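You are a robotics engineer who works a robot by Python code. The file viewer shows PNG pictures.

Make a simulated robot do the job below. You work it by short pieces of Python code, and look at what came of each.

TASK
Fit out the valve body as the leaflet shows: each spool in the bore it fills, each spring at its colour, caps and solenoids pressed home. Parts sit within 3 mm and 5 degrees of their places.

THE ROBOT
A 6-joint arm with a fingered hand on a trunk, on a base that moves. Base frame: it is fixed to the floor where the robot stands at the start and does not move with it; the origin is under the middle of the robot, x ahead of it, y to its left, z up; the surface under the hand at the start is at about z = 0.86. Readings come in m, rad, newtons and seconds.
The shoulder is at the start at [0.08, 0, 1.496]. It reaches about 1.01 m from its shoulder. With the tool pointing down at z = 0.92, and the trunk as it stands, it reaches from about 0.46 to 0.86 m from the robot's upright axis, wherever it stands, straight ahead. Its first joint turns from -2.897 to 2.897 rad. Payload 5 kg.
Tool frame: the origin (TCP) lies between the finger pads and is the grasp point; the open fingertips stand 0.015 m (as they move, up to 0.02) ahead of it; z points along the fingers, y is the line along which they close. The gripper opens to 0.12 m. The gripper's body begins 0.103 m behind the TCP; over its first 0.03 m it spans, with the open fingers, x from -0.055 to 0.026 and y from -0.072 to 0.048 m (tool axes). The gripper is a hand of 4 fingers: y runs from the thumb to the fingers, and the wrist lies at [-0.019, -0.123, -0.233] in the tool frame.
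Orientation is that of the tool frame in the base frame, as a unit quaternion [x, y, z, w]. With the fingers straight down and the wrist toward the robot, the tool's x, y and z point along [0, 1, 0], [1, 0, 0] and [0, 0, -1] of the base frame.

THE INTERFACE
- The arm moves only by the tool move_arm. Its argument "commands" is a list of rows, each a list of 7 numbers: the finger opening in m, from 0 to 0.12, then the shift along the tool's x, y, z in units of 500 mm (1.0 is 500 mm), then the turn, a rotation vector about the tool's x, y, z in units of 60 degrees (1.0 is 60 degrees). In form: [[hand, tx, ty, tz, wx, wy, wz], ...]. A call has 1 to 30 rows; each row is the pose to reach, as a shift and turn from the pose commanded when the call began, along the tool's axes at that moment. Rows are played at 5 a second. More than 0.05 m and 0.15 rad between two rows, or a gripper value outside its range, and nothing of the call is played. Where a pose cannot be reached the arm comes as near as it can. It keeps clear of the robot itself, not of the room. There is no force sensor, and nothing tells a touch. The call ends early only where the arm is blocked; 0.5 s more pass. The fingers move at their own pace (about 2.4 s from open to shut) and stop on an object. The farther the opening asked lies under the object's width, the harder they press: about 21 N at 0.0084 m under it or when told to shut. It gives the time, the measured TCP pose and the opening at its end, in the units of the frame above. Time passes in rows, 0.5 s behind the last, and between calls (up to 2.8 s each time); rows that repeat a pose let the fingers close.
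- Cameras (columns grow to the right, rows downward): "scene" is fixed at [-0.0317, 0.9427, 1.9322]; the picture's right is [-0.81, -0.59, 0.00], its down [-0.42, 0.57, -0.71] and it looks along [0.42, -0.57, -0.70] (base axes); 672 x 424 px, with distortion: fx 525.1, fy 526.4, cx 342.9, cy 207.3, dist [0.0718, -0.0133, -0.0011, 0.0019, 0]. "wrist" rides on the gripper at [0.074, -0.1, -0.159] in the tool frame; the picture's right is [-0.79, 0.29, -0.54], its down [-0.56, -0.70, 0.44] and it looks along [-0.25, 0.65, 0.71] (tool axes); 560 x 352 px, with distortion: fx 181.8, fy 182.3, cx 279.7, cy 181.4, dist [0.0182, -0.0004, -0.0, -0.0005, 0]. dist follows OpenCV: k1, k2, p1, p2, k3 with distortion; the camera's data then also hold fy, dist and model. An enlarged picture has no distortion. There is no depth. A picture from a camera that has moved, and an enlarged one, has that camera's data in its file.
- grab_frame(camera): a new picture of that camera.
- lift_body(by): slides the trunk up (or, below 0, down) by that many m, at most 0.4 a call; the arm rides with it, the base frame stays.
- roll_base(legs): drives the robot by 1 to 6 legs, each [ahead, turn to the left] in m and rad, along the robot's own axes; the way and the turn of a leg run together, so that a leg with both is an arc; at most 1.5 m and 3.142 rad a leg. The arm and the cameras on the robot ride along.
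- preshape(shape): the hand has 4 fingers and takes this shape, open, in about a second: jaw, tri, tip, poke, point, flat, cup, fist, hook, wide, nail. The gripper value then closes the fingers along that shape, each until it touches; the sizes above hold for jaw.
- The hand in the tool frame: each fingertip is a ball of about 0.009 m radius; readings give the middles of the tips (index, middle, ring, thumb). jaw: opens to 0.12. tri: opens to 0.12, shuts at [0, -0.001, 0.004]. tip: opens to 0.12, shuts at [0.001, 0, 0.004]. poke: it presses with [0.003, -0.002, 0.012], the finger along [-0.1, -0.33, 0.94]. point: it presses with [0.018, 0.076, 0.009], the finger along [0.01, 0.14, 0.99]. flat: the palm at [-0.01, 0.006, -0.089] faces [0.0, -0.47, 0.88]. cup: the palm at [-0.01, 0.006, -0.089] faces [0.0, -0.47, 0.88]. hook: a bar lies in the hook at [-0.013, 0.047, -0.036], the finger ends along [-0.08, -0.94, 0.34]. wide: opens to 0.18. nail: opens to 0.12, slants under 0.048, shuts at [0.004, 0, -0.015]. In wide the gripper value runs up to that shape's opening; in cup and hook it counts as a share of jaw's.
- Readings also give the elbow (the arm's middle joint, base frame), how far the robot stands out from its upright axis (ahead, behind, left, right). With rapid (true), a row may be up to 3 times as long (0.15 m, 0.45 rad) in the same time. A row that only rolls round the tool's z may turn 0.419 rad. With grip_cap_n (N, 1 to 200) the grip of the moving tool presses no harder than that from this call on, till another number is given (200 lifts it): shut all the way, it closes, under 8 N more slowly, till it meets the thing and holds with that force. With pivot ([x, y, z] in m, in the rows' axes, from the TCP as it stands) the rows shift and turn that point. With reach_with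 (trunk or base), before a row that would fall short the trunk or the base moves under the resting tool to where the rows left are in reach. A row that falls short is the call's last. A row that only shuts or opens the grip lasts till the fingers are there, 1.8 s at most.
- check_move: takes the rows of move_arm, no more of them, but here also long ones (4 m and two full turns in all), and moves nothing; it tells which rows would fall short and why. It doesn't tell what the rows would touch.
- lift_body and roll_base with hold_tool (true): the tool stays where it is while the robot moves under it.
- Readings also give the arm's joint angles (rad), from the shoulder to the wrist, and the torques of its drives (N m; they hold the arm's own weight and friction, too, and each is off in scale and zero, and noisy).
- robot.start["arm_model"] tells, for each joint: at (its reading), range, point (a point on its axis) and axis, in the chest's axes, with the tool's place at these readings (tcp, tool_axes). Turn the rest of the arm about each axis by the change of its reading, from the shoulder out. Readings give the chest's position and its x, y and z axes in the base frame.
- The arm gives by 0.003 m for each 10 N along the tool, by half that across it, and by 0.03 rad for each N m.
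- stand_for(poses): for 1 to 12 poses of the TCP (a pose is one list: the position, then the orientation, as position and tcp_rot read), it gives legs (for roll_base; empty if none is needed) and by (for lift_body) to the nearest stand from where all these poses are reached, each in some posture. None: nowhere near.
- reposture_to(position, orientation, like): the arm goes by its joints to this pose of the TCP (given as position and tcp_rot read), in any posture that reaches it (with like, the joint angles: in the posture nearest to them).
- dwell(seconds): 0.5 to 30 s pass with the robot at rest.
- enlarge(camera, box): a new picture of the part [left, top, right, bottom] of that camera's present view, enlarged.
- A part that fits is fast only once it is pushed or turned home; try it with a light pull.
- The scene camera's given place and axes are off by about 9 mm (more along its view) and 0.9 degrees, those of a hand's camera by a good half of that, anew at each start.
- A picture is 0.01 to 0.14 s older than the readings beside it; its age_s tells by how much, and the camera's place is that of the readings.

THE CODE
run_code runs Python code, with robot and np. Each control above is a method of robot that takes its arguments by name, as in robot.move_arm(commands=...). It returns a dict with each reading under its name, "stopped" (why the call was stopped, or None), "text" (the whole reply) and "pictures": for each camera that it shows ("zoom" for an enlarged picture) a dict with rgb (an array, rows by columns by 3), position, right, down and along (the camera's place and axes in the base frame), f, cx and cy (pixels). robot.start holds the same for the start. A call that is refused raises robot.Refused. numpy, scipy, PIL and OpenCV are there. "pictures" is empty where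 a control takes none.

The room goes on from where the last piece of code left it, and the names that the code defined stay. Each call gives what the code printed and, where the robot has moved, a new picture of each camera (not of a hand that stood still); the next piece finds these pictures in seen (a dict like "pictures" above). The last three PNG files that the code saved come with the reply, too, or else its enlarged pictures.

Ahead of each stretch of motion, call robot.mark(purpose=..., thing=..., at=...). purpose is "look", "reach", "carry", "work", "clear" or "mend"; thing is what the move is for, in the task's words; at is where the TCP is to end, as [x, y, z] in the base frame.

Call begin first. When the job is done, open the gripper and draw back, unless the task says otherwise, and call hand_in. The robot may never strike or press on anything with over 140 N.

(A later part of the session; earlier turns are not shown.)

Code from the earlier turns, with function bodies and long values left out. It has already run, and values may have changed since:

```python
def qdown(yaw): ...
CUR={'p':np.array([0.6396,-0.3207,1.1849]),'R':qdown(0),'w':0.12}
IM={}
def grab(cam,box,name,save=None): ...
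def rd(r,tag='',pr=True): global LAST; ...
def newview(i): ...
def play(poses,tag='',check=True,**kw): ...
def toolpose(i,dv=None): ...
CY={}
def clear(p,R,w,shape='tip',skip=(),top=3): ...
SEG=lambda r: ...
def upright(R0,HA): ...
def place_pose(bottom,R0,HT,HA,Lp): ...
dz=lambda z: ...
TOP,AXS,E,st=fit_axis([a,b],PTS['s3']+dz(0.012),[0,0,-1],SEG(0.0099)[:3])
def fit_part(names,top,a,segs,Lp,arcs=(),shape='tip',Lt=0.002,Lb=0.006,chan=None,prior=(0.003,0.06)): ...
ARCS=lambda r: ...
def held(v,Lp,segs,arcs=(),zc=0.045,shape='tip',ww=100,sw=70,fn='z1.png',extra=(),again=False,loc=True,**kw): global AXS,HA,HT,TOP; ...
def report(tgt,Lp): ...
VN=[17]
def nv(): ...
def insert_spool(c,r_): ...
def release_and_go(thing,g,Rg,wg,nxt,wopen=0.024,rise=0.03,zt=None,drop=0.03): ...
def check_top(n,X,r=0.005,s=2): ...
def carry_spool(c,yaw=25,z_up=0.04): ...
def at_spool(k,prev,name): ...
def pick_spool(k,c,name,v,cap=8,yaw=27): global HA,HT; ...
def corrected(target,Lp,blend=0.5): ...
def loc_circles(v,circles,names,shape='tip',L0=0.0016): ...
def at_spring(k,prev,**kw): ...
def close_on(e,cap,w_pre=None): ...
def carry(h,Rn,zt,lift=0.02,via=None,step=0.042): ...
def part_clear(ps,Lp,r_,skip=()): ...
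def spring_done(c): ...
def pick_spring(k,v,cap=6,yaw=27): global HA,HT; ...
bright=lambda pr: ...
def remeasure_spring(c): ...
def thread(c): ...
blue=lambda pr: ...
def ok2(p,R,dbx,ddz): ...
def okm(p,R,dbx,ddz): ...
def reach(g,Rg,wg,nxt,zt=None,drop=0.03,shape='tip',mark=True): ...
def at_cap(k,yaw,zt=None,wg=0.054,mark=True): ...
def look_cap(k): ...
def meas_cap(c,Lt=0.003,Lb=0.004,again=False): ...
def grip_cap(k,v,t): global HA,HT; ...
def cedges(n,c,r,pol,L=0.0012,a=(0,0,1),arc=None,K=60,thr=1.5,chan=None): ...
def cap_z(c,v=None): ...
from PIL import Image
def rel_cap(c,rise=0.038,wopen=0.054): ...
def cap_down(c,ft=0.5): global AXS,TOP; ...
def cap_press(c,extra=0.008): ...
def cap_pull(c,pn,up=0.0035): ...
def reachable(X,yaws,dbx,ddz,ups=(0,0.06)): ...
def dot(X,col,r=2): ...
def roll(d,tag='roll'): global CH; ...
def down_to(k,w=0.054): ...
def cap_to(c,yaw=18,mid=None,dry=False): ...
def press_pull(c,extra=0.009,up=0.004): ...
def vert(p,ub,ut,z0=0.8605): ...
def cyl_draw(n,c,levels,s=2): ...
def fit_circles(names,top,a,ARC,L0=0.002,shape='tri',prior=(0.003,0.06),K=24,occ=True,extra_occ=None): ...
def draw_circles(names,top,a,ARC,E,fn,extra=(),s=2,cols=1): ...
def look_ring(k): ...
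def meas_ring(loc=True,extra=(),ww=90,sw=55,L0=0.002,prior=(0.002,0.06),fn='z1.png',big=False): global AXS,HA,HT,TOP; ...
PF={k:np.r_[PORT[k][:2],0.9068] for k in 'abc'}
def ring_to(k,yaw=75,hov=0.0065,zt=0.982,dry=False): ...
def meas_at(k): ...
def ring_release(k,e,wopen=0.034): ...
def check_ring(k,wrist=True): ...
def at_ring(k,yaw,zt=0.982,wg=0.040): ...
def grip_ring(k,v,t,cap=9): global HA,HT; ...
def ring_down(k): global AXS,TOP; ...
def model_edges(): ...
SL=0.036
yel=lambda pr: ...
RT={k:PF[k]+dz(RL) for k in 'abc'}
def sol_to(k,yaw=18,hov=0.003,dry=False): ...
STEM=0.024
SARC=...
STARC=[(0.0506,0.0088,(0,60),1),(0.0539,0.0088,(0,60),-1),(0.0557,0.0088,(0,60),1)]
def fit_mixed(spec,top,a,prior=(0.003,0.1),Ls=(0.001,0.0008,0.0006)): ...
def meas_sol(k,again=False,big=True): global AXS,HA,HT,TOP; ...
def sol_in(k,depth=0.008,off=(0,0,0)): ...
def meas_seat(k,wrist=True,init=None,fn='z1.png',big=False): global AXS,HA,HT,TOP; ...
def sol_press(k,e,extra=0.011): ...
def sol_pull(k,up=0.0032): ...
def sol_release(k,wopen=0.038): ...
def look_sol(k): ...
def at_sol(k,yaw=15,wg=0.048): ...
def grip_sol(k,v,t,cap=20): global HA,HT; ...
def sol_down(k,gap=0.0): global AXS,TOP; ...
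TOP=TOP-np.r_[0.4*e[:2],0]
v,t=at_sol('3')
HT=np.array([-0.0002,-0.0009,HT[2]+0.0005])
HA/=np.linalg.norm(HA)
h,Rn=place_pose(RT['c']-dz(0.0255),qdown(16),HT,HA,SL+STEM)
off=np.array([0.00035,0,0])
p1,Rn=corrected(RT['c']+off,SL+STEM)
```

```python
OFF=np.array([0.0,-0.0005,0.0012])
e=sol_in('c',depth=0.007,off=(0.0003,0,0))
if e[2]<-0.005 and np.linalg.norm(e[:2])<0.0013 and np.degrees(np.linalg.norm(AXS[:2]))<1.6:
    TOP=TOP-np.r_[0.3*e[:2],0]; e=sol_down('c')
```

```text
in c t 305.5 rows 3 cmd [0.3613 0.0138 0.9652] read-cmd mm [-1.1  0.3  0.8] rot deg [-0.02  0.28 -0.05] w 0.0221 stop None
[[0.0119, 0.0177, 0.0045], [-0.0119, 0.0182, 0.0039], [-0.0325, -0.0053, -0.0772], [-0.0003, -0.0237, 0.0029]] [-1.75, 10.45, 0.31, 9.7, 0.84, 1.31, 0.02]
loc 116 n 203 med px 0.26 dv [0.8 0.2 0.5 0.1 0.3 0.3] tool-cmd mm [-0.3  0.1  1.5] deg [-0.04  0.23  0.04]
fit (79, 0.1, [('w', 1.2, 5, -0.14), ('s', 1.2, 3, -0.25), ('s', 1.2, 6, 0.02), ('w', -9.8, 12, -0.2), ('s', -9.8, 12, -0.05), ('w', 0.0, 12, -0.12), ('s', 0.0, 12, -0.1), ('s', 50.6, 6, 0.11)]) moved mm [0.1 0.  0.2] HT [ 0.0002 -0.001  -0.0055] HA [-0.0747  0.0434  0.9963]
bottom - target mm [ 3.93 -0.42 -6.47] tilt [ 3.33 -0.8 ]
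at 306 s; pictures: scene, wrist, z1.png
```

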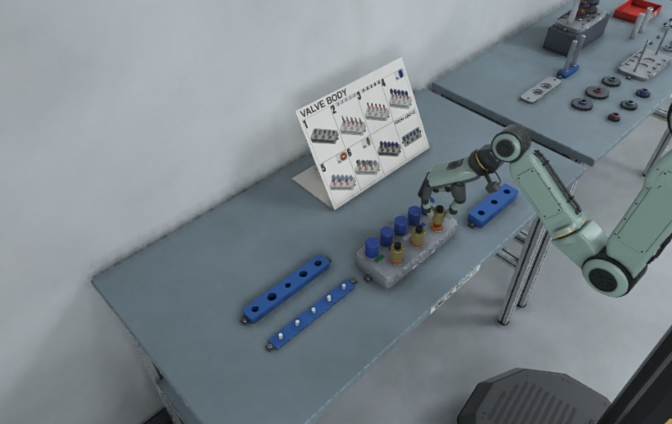

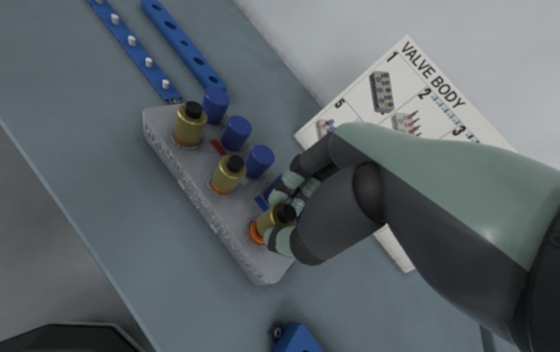

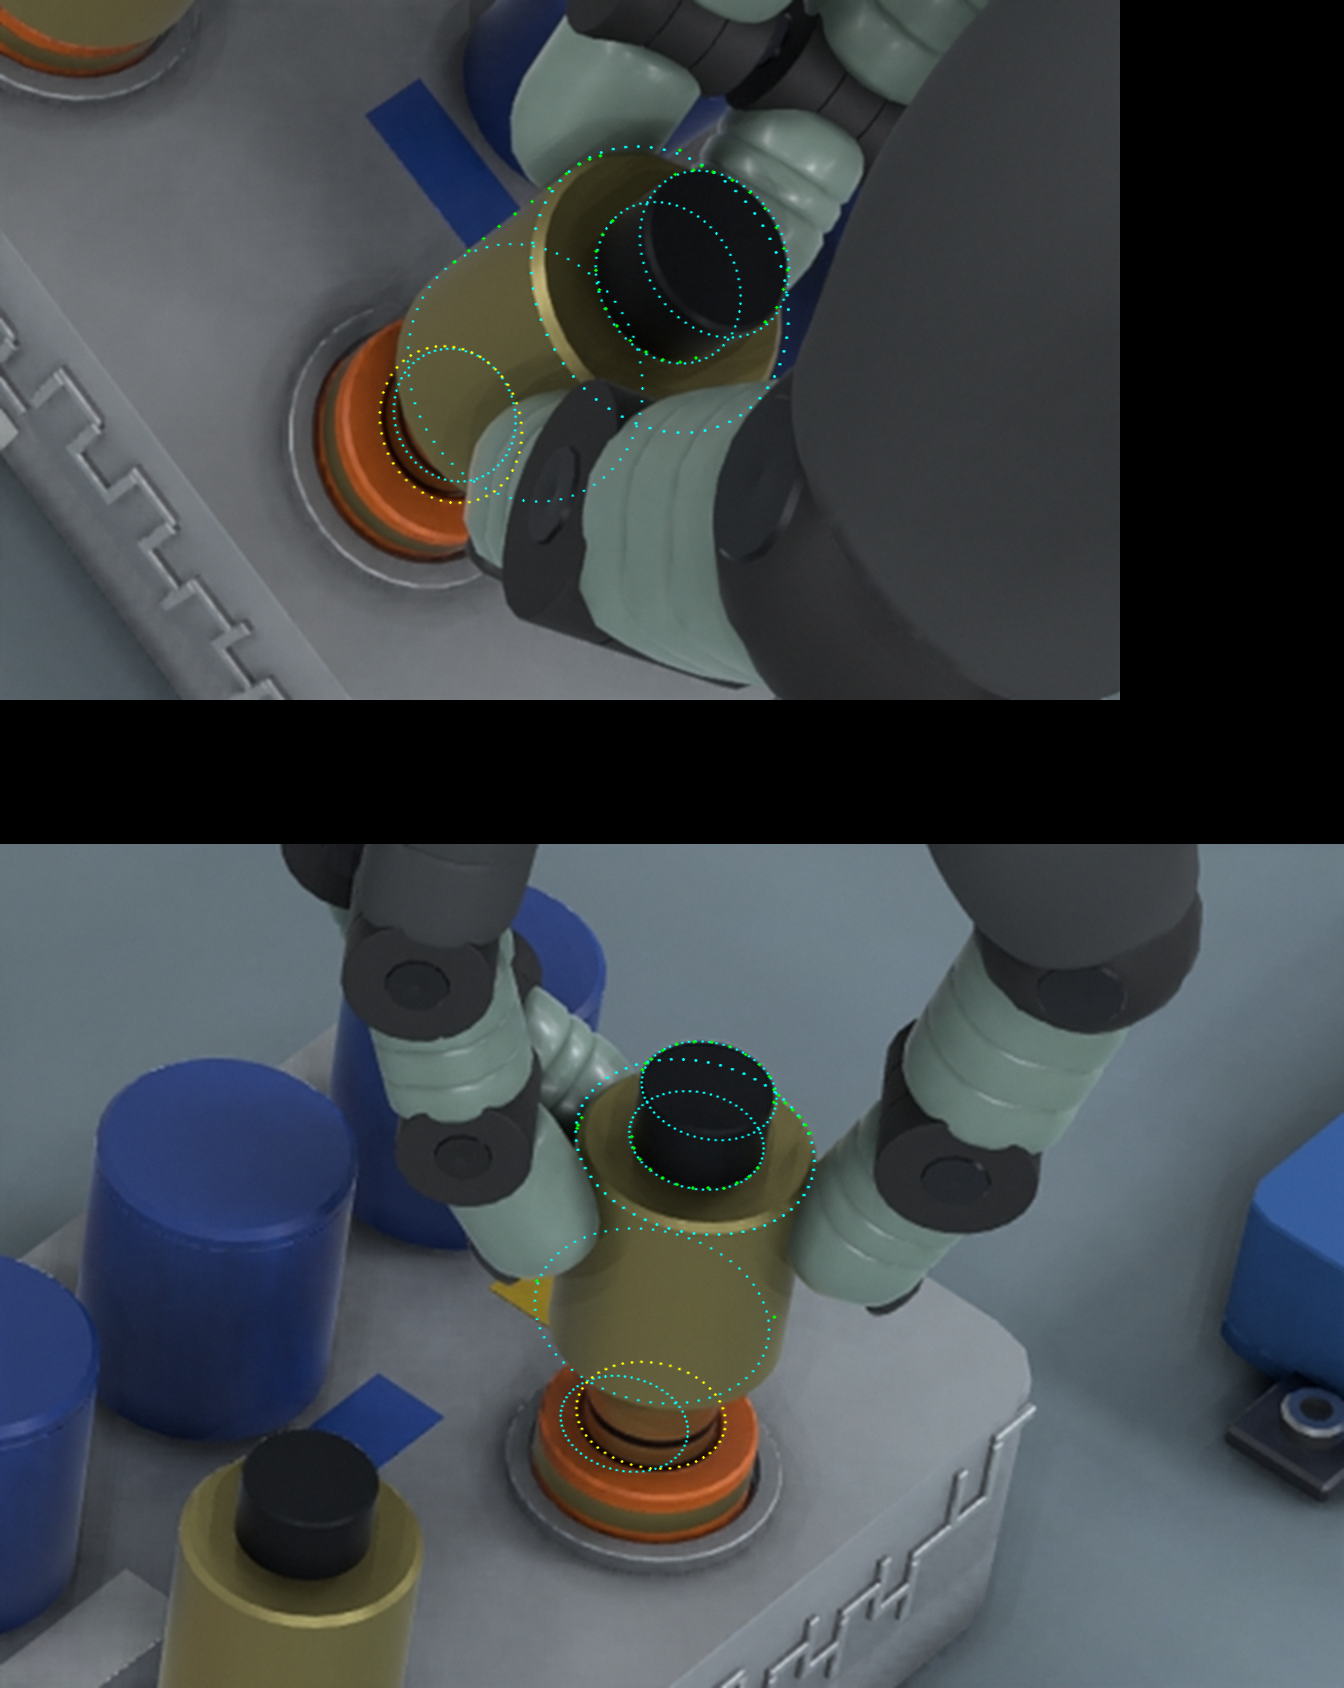

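```python
HT=np.array([0.0002,-0.0012,-0.0052]); HA=np.array([-0.0468,-0.0131,0.9988]); HA/=np.linalg.norm(HA)
v=VN[0]; tp,tR=toolpose(v); T_,A_=tp+tR@HT,tR@HA
print('by grip',((T_+A_*(SL+STEM)-RT['c'])*1000).round(2),np.degrees(A_[:2]).round(2))
TOP,AXS,E,st=fit_mixed([([f'w{v}_h',f's{v}_h'],SARC),([f'w{v}_stem',f's{v}_stem'],STARC)],T_,A_,prior=(0.001,0.005),Ls=(0.0007,0.0006))
report(RT['c'],SL+STEM); print(st[:2]); e=TOP+AXS*(SL+STEM)-RT['c']
if e[2]<-0.005 and np.linalg.norm(e[:2])<0.0013 and np.degrees(np.linalg.norm(AXS[:2]))<1.2: e=sol_down('c')
```

```text
by grip [ 0.06  0.18 -6.86] [-0.22 -0.15]
bottom - target mm [ 0.04  0.17 -6.73] tilt [-0.19 -0.21]
(111, 0.07)
down c t 306.8 rows 5 cmd [0.3611 0.0137 0.948 ] read-cmd mm [-0.2 -0.8  0.6] rot deg [-0.12  0.38 -0.05] w 0.0216 stop None
[[0.0107, 0.0173, 0.0047], [-0.0115, 0.0173, 0.0042], [-0.0341, -0.0049, -0.0784], [-0.0003, -0.0237, 0.0029]] [-1.71, 9.82, -0.24, 9.7, 0.71, 1.24, 0.03]
loc 117 n 140 med px 0.27 dv [0.5 0.3 0.8 0.4 0.1 0.2] tool-cmd mm [ 0.1 -0.8  1.7] deg [-0.1   0.3  -0.02]
sol c fit (106, 0.06) body bottom - ring top mm [ 0.22 -0.58 -0.06] top z 0.95473 tilt [-0.6  0.5] HT [-0.     -0.0012 -0.005 ]
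at 307 s; pictures: scene, wrist, z1.png
```

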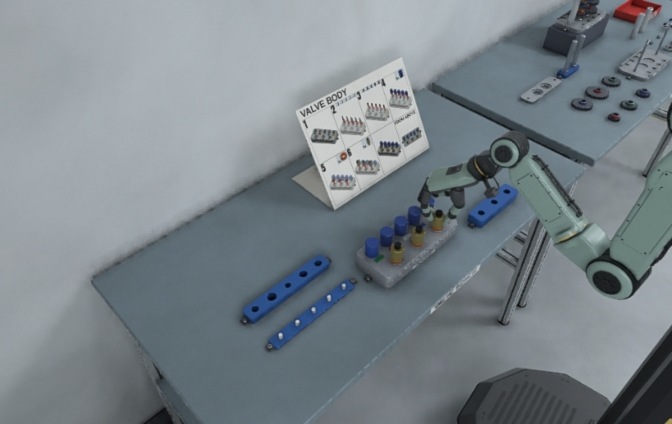

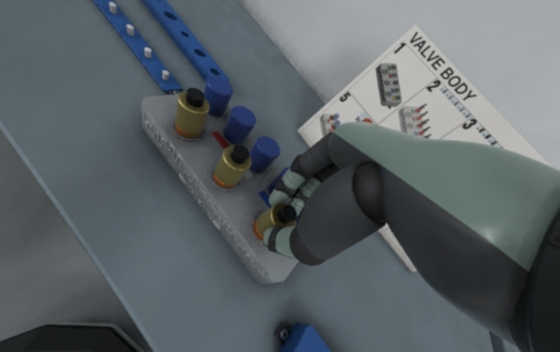

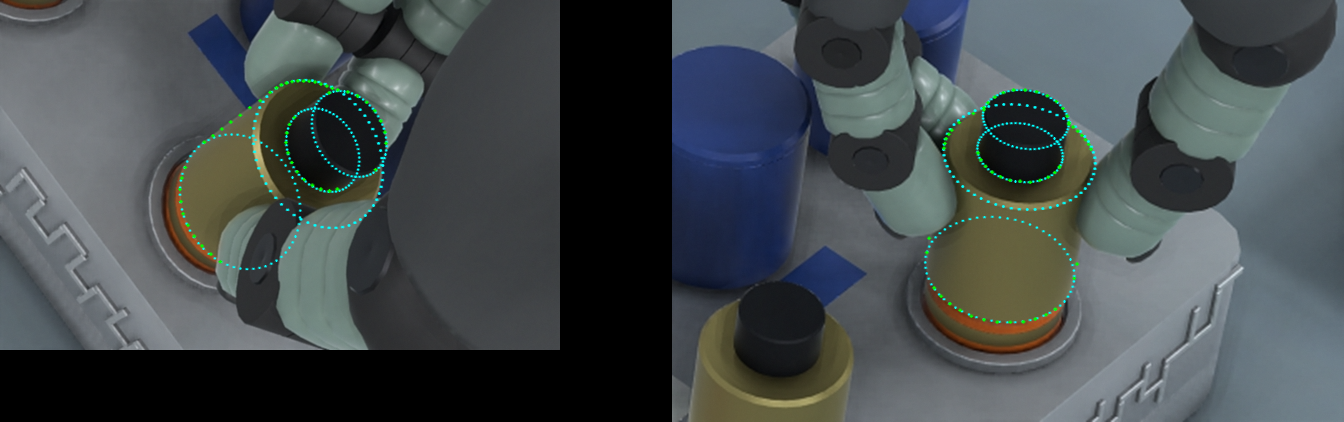

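```python
t0=np.array(LAST['joint torques']); zfree=0.5*(toolpose(VN[0])[0][2]-CUR['p'][2])+0.0005
pn,e=sol_press('c',e)
assert e[2]<-0.0002
e=sol_pull('c')
```

```text
press c t 307.6 rows 3 cmd [0.3611 0.0137 0.9368] read-cmd mm [ 0.   0.2 11.5] rot deg [-0.08 -0.52  0.09] w 0.0234 stop None
[[0.0125, 0.0172, 0.0041], [-0.0121, 0.0174, 0.0045], [-0.0341, -0.0049, -0.0784], [-0.0003, -0.0237, 0.0029]] [ 0.25 -5.59  0.63 -7.88 -1.57 -1.51 -0.26]
loc 118 n 199 med px 0.24 dv [ 0.2 -0.5 -0.3  0.5  0.3 -0.8] tool-cmd mm [ 0.  -0.7 11. ] deg [-0.09 -0.51  0.08]
sol c fit (109, 0.09) body bottom - ring top mm [ 0.15 -0.17 -0.23] top z 0.95457 tilt [-0.   0.1] HT [ 0.0007 -0.0012 -0.0068]
pull c t 308.3 rows 2 cmd [0.3611 0.0137 0.9506] read-cmd mm [-0.6 -0.1 -1.8] rot deg [-0.26  0.19 -0.05] w 0.0223 stop None
[[0.0115, 0.0179, 0.0036], [-0.0121, 0.0174, 0.0045], [-0.0341, -0.0049, -0.0784], [-0.0003, -0.0237, 0.0029]] [ 1.4   3.89  0.66  1.37 -0.03  1.05  0.03]
loc 119 n 138 med px 0.28 dv [ 0.  -0.2  0.7  0.7  0.2 -0.2] tool-cmd mm [-0.4 -0.8 -1. ] deg [-0.22  0.16 -0.02]
sol c fit (110, 0.09) body bottom - ring top mm [ 0.04 -0.09  0.03] top z 0.95483 tilt [-0.  -0.2] HT [ 0.0008 -0.001  -0.0052]
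at 308 s; pictures: scene, wrist, z1.png
```

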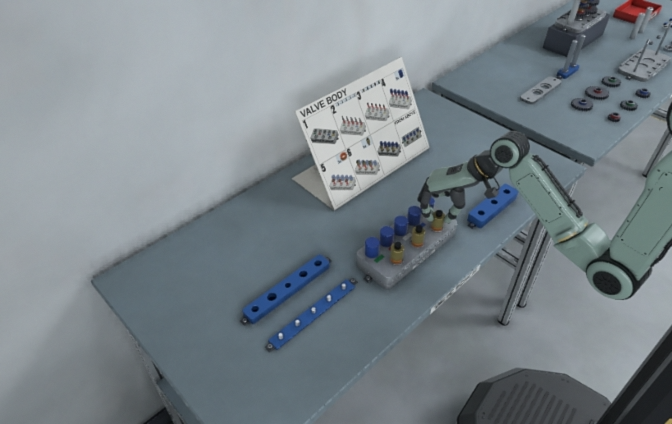

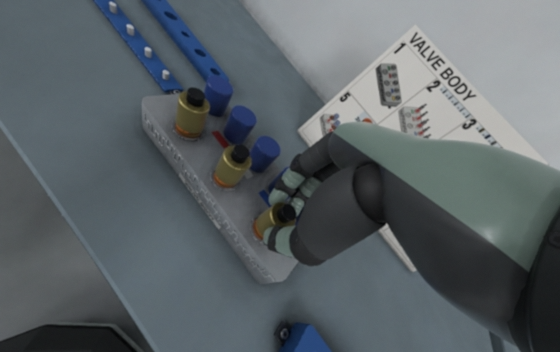

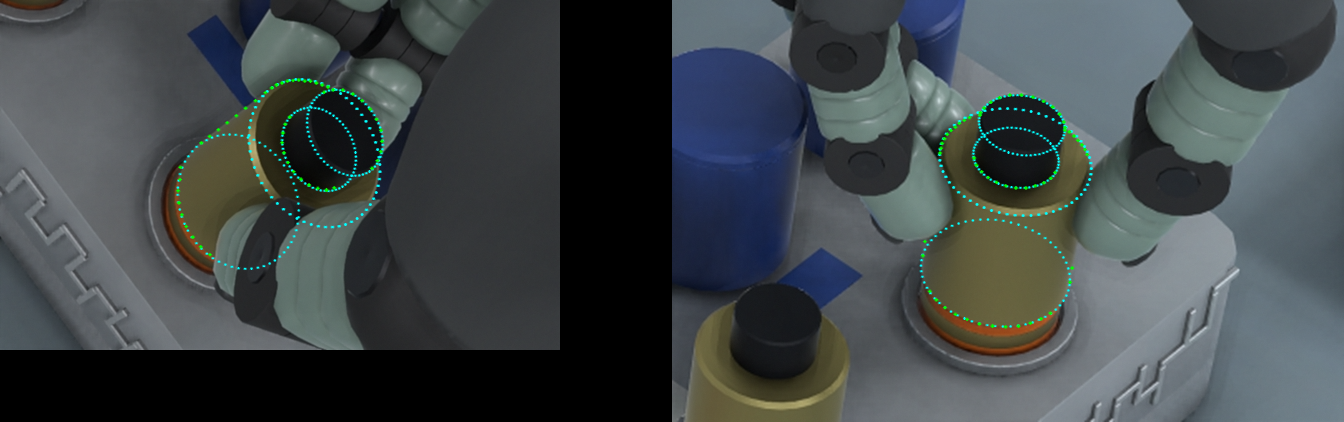

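```python
p0=CUR['p'].copy(); R0=CUR['R']; cl=clear(toolpose(VN[0])[0],R0,0.038,'tri',top=2); print(cl); assert cl[0][0]>1.5
CY['solc']=(PF['c'],0.016,0.9548); CY['knobc']=(PF['c'],0.009,0.9648)
end=np.array([0.345,-0.03,1.06])
ps=[(p0,R0,0.038)]+[(p0+dz(a),R0,0.038) for a in(0.008,0.022,0.042)]+[(p0+[-0.003,-0.008,0.07],R0,0.07),(p0+[-0.011,-0.028,0.098],R0,0.1),(end,R0,0.1)]
print([clear(p,R,w,'tri',top=1)[0] for p,R,w in ps])
robot.mark(purpose='clear',thing='solenoid',at=end.tolist())
play(ps,'draw back')
v=nv(); newview(v)
grab('scene',[350,188,465,292],'s_fin1')
Image.fromarray(IM['s_fin1']['rgb']).resize((1344,844),Image.LANCZOS).save('z1.png')
for c in 'grwby':
    try: cap_z(c)
    except Exception as ex: print('cap',c,'hidden')
```

```text
[(3.8, 'middle', 'capb'), (4.0, 'index', 'capb')]
[(1.3, 'thumb', 'solc'), (1.3, 'thumb', 'solc'), (7.5, 'thumb', 'solc'), (19.7, 'thumb', 'knobc'), (52.3, 'index', 'knobc'), (79.0, 'index', 'knobc'), (88.9, 'index', 'knobc')]
draw back t 311.0 rows 7 cmd [ 0.345 -0.03   1.06 ] read-cmd mm [-1.3 -0.2  3.3] rot deg [-0.12 -0.2  -0.06] w 0.0784 stop None
cap g top edge z 0.94674 rim z 0.90723 0.1 0.04
cap r top edge z 0.94687 rim z 0.90759 0.07 0.07
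cap w top edge z 0.94694 rim z 0.90765 0.07 0.07
cap b top edge z 0.94697 rim z 0.90743 0.08 0.07
cap y top edge z 0.94705 rim z 0.9077 0.1 0.07
at 311 s; pictures: scene, wrist, z1.png
```

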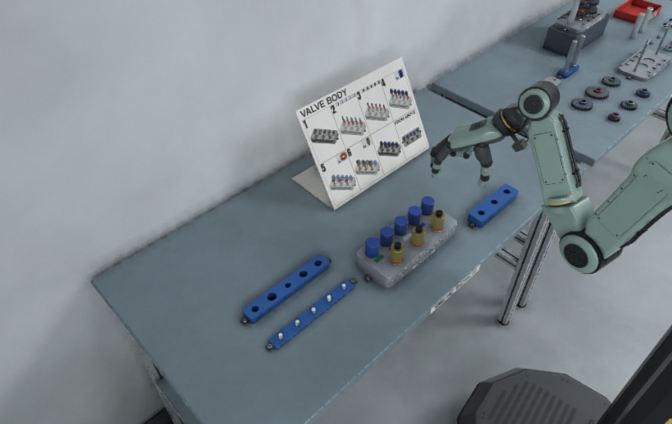

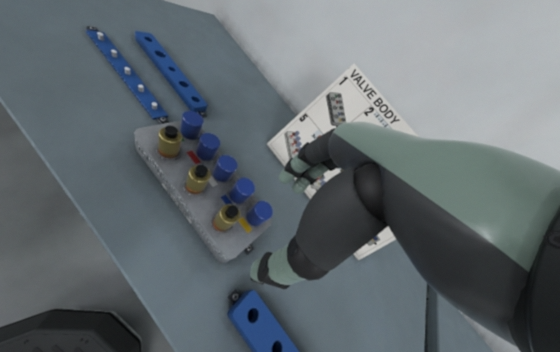

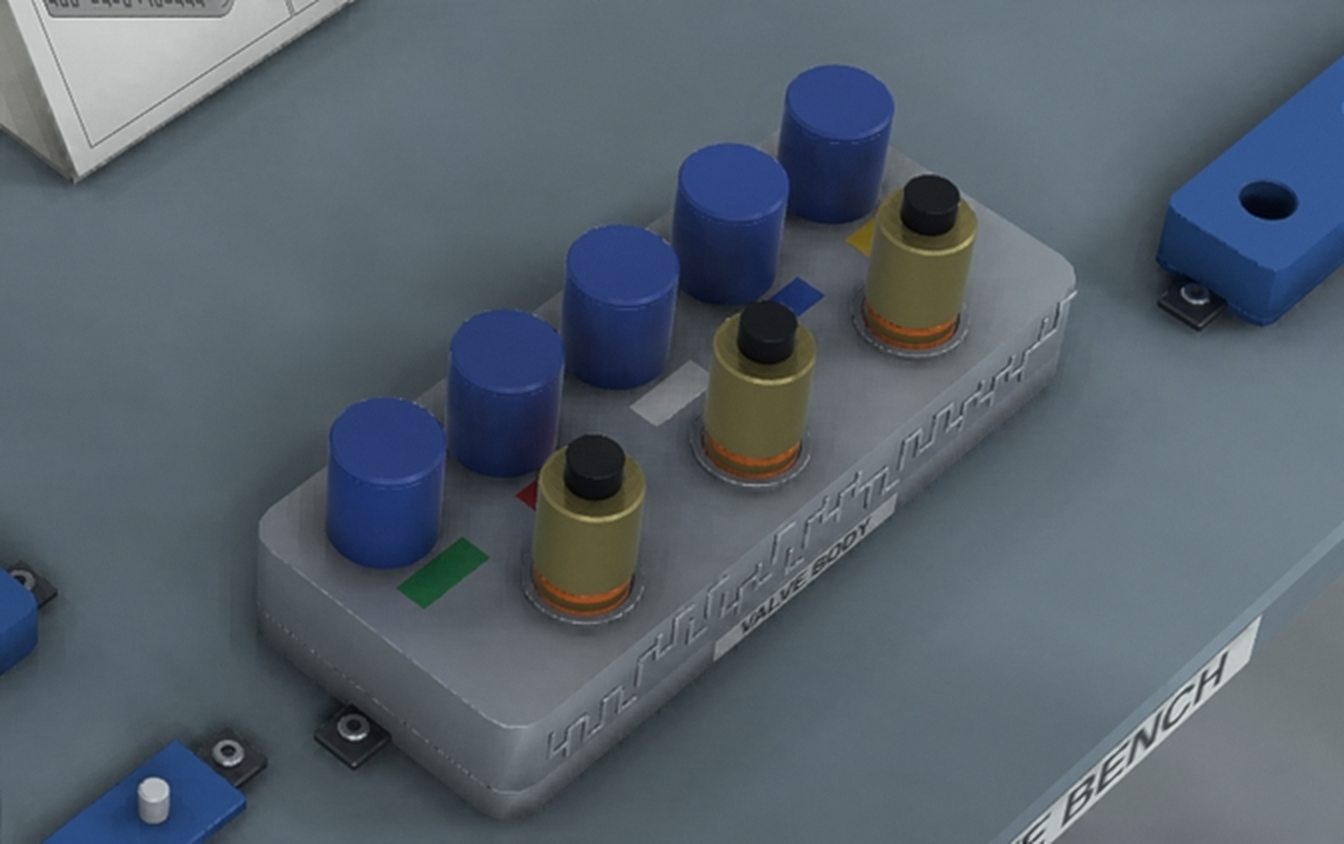

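```python
for k in 'abc':
    meas_seat(k,wrist=True,init=(RT[k]+dz(SL-0.0003),np.array([0,0,-1.])),fn='z3.png')
grab('scene',[292,55,432,210],'s_leafall'); grab('scene',[365,110,430,165],'s_leaffin')
Image.fromarray(IM['s_leaffin']['rgb']).resize((1344,844),Image.LANCZOS).save('z1.png')
grab('wrist',[120,100,300,270],'w%d_fin'%VN[0]); Image.fromarray(IM['w%d_fin'%VN[0]]['rgb']).resize((1120,704),Image.LANCZOS).save('z2.png')
```

```text
loc 121 n 266 med px 0.22 dv [-0.   0.2 -0.7 -0.1  0.5  0.3] tool-cmd mm [-1.  -1.2  2.2] deg [-0.18 -0.13 -0.04]
sol a fit (143, 0.1) body bottom - ring top mm [ 0.1   0.16 -0.19] top z 0.95461 tilt [0.  0.2] HT [ 0.0008 -0.001  -0.0052]
loc 122 n 266 med px 0.22 dv [-0.   0.2 -0.6 -0.1  0.4  0.4] tool-cmd mm [-1.1 -1.2  2.3] deg [-0.18 -0.13 -0.03]
sol b fit (150, 0.11) body bottom - ring top mm [ 0.14  0.06 -0.05] top z 0.95475 tilt [0.2 0.1] HT [ 0.0008 -0.001  -0.0052]
loc 123 n 266 med px 0.22 dv [-0.   0.2 -0.7 -0.1  0.5  0.4] tool-cmd mm [-1.  -1.2  2.3] deg [-0.18 -0.13 -0.03]
sol c fit (139, 0.09) body bottom - ring top mm [0.21 0.07 0.02] top z 0.95482 tilt [0.2 0.1] HT [ 0.0008 -0.001  -0.0052]
at 311 s; pictures: z3.png, z1.png, z2.png
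```

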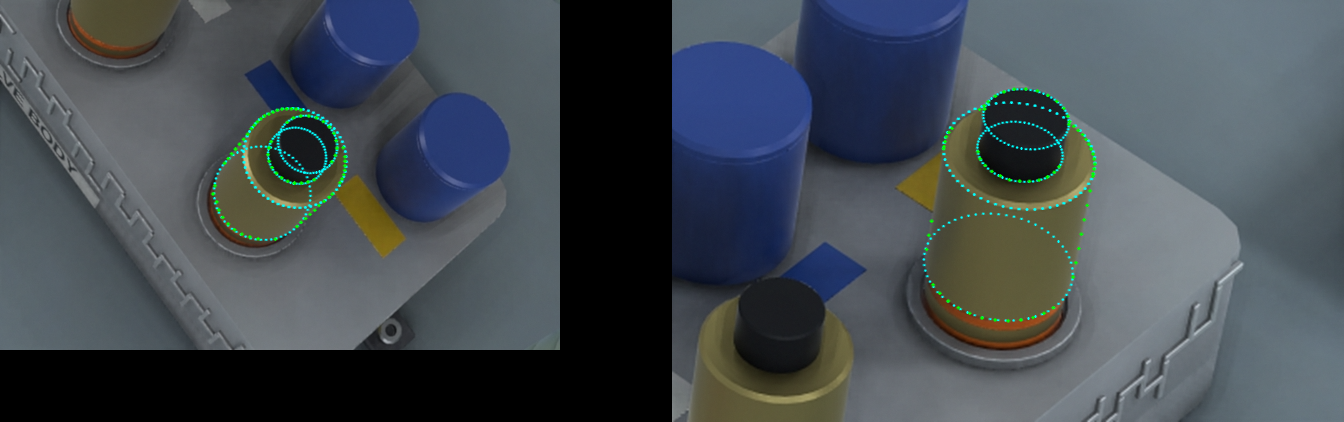

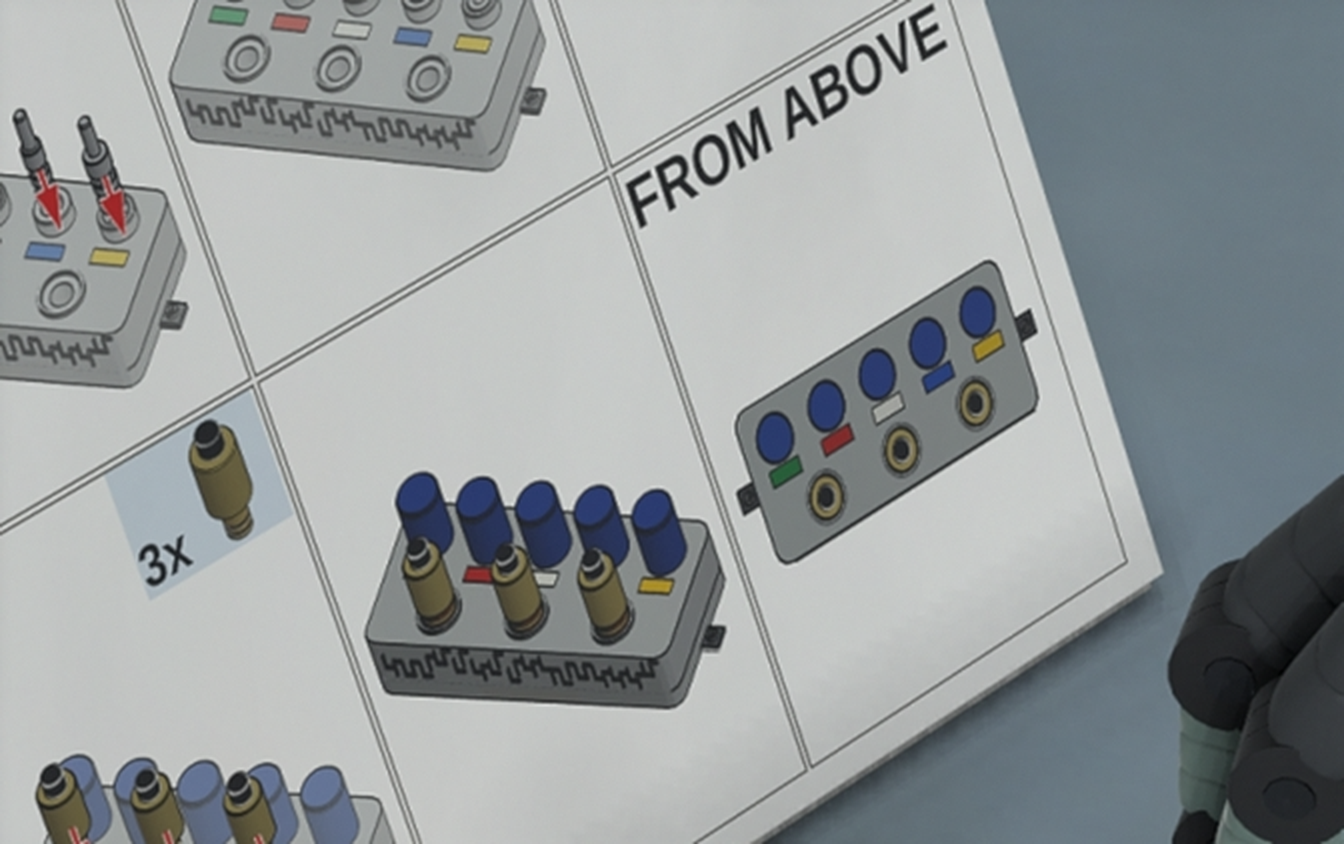

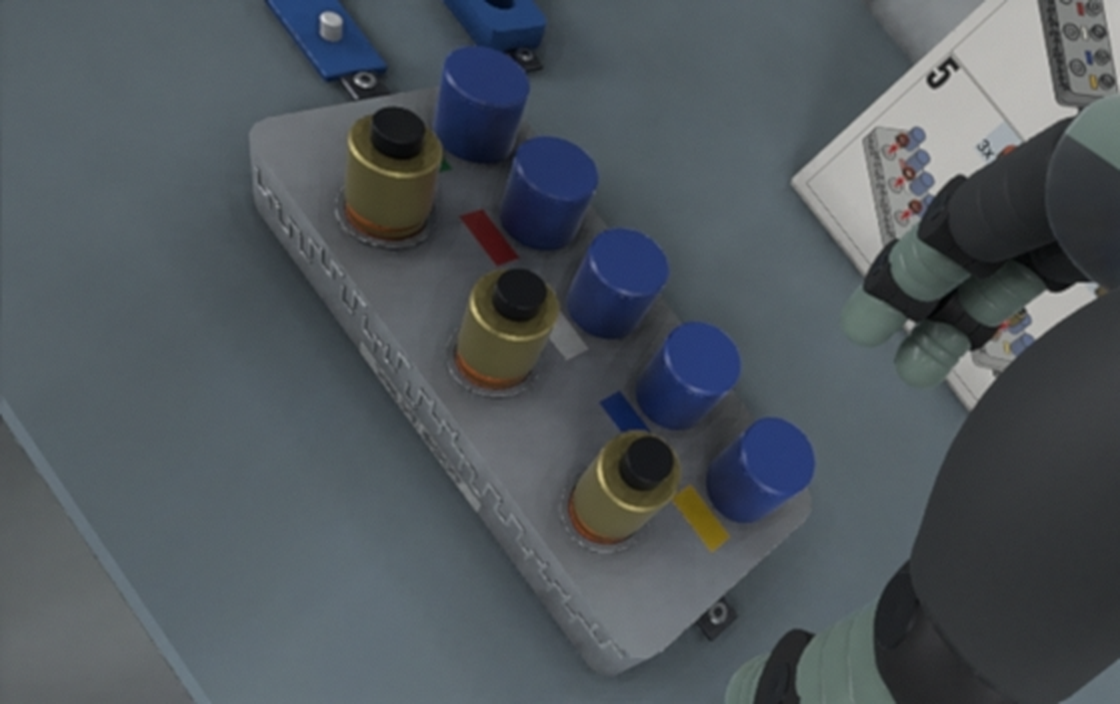

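Request:
hand_in()

```text
Handed in.
```

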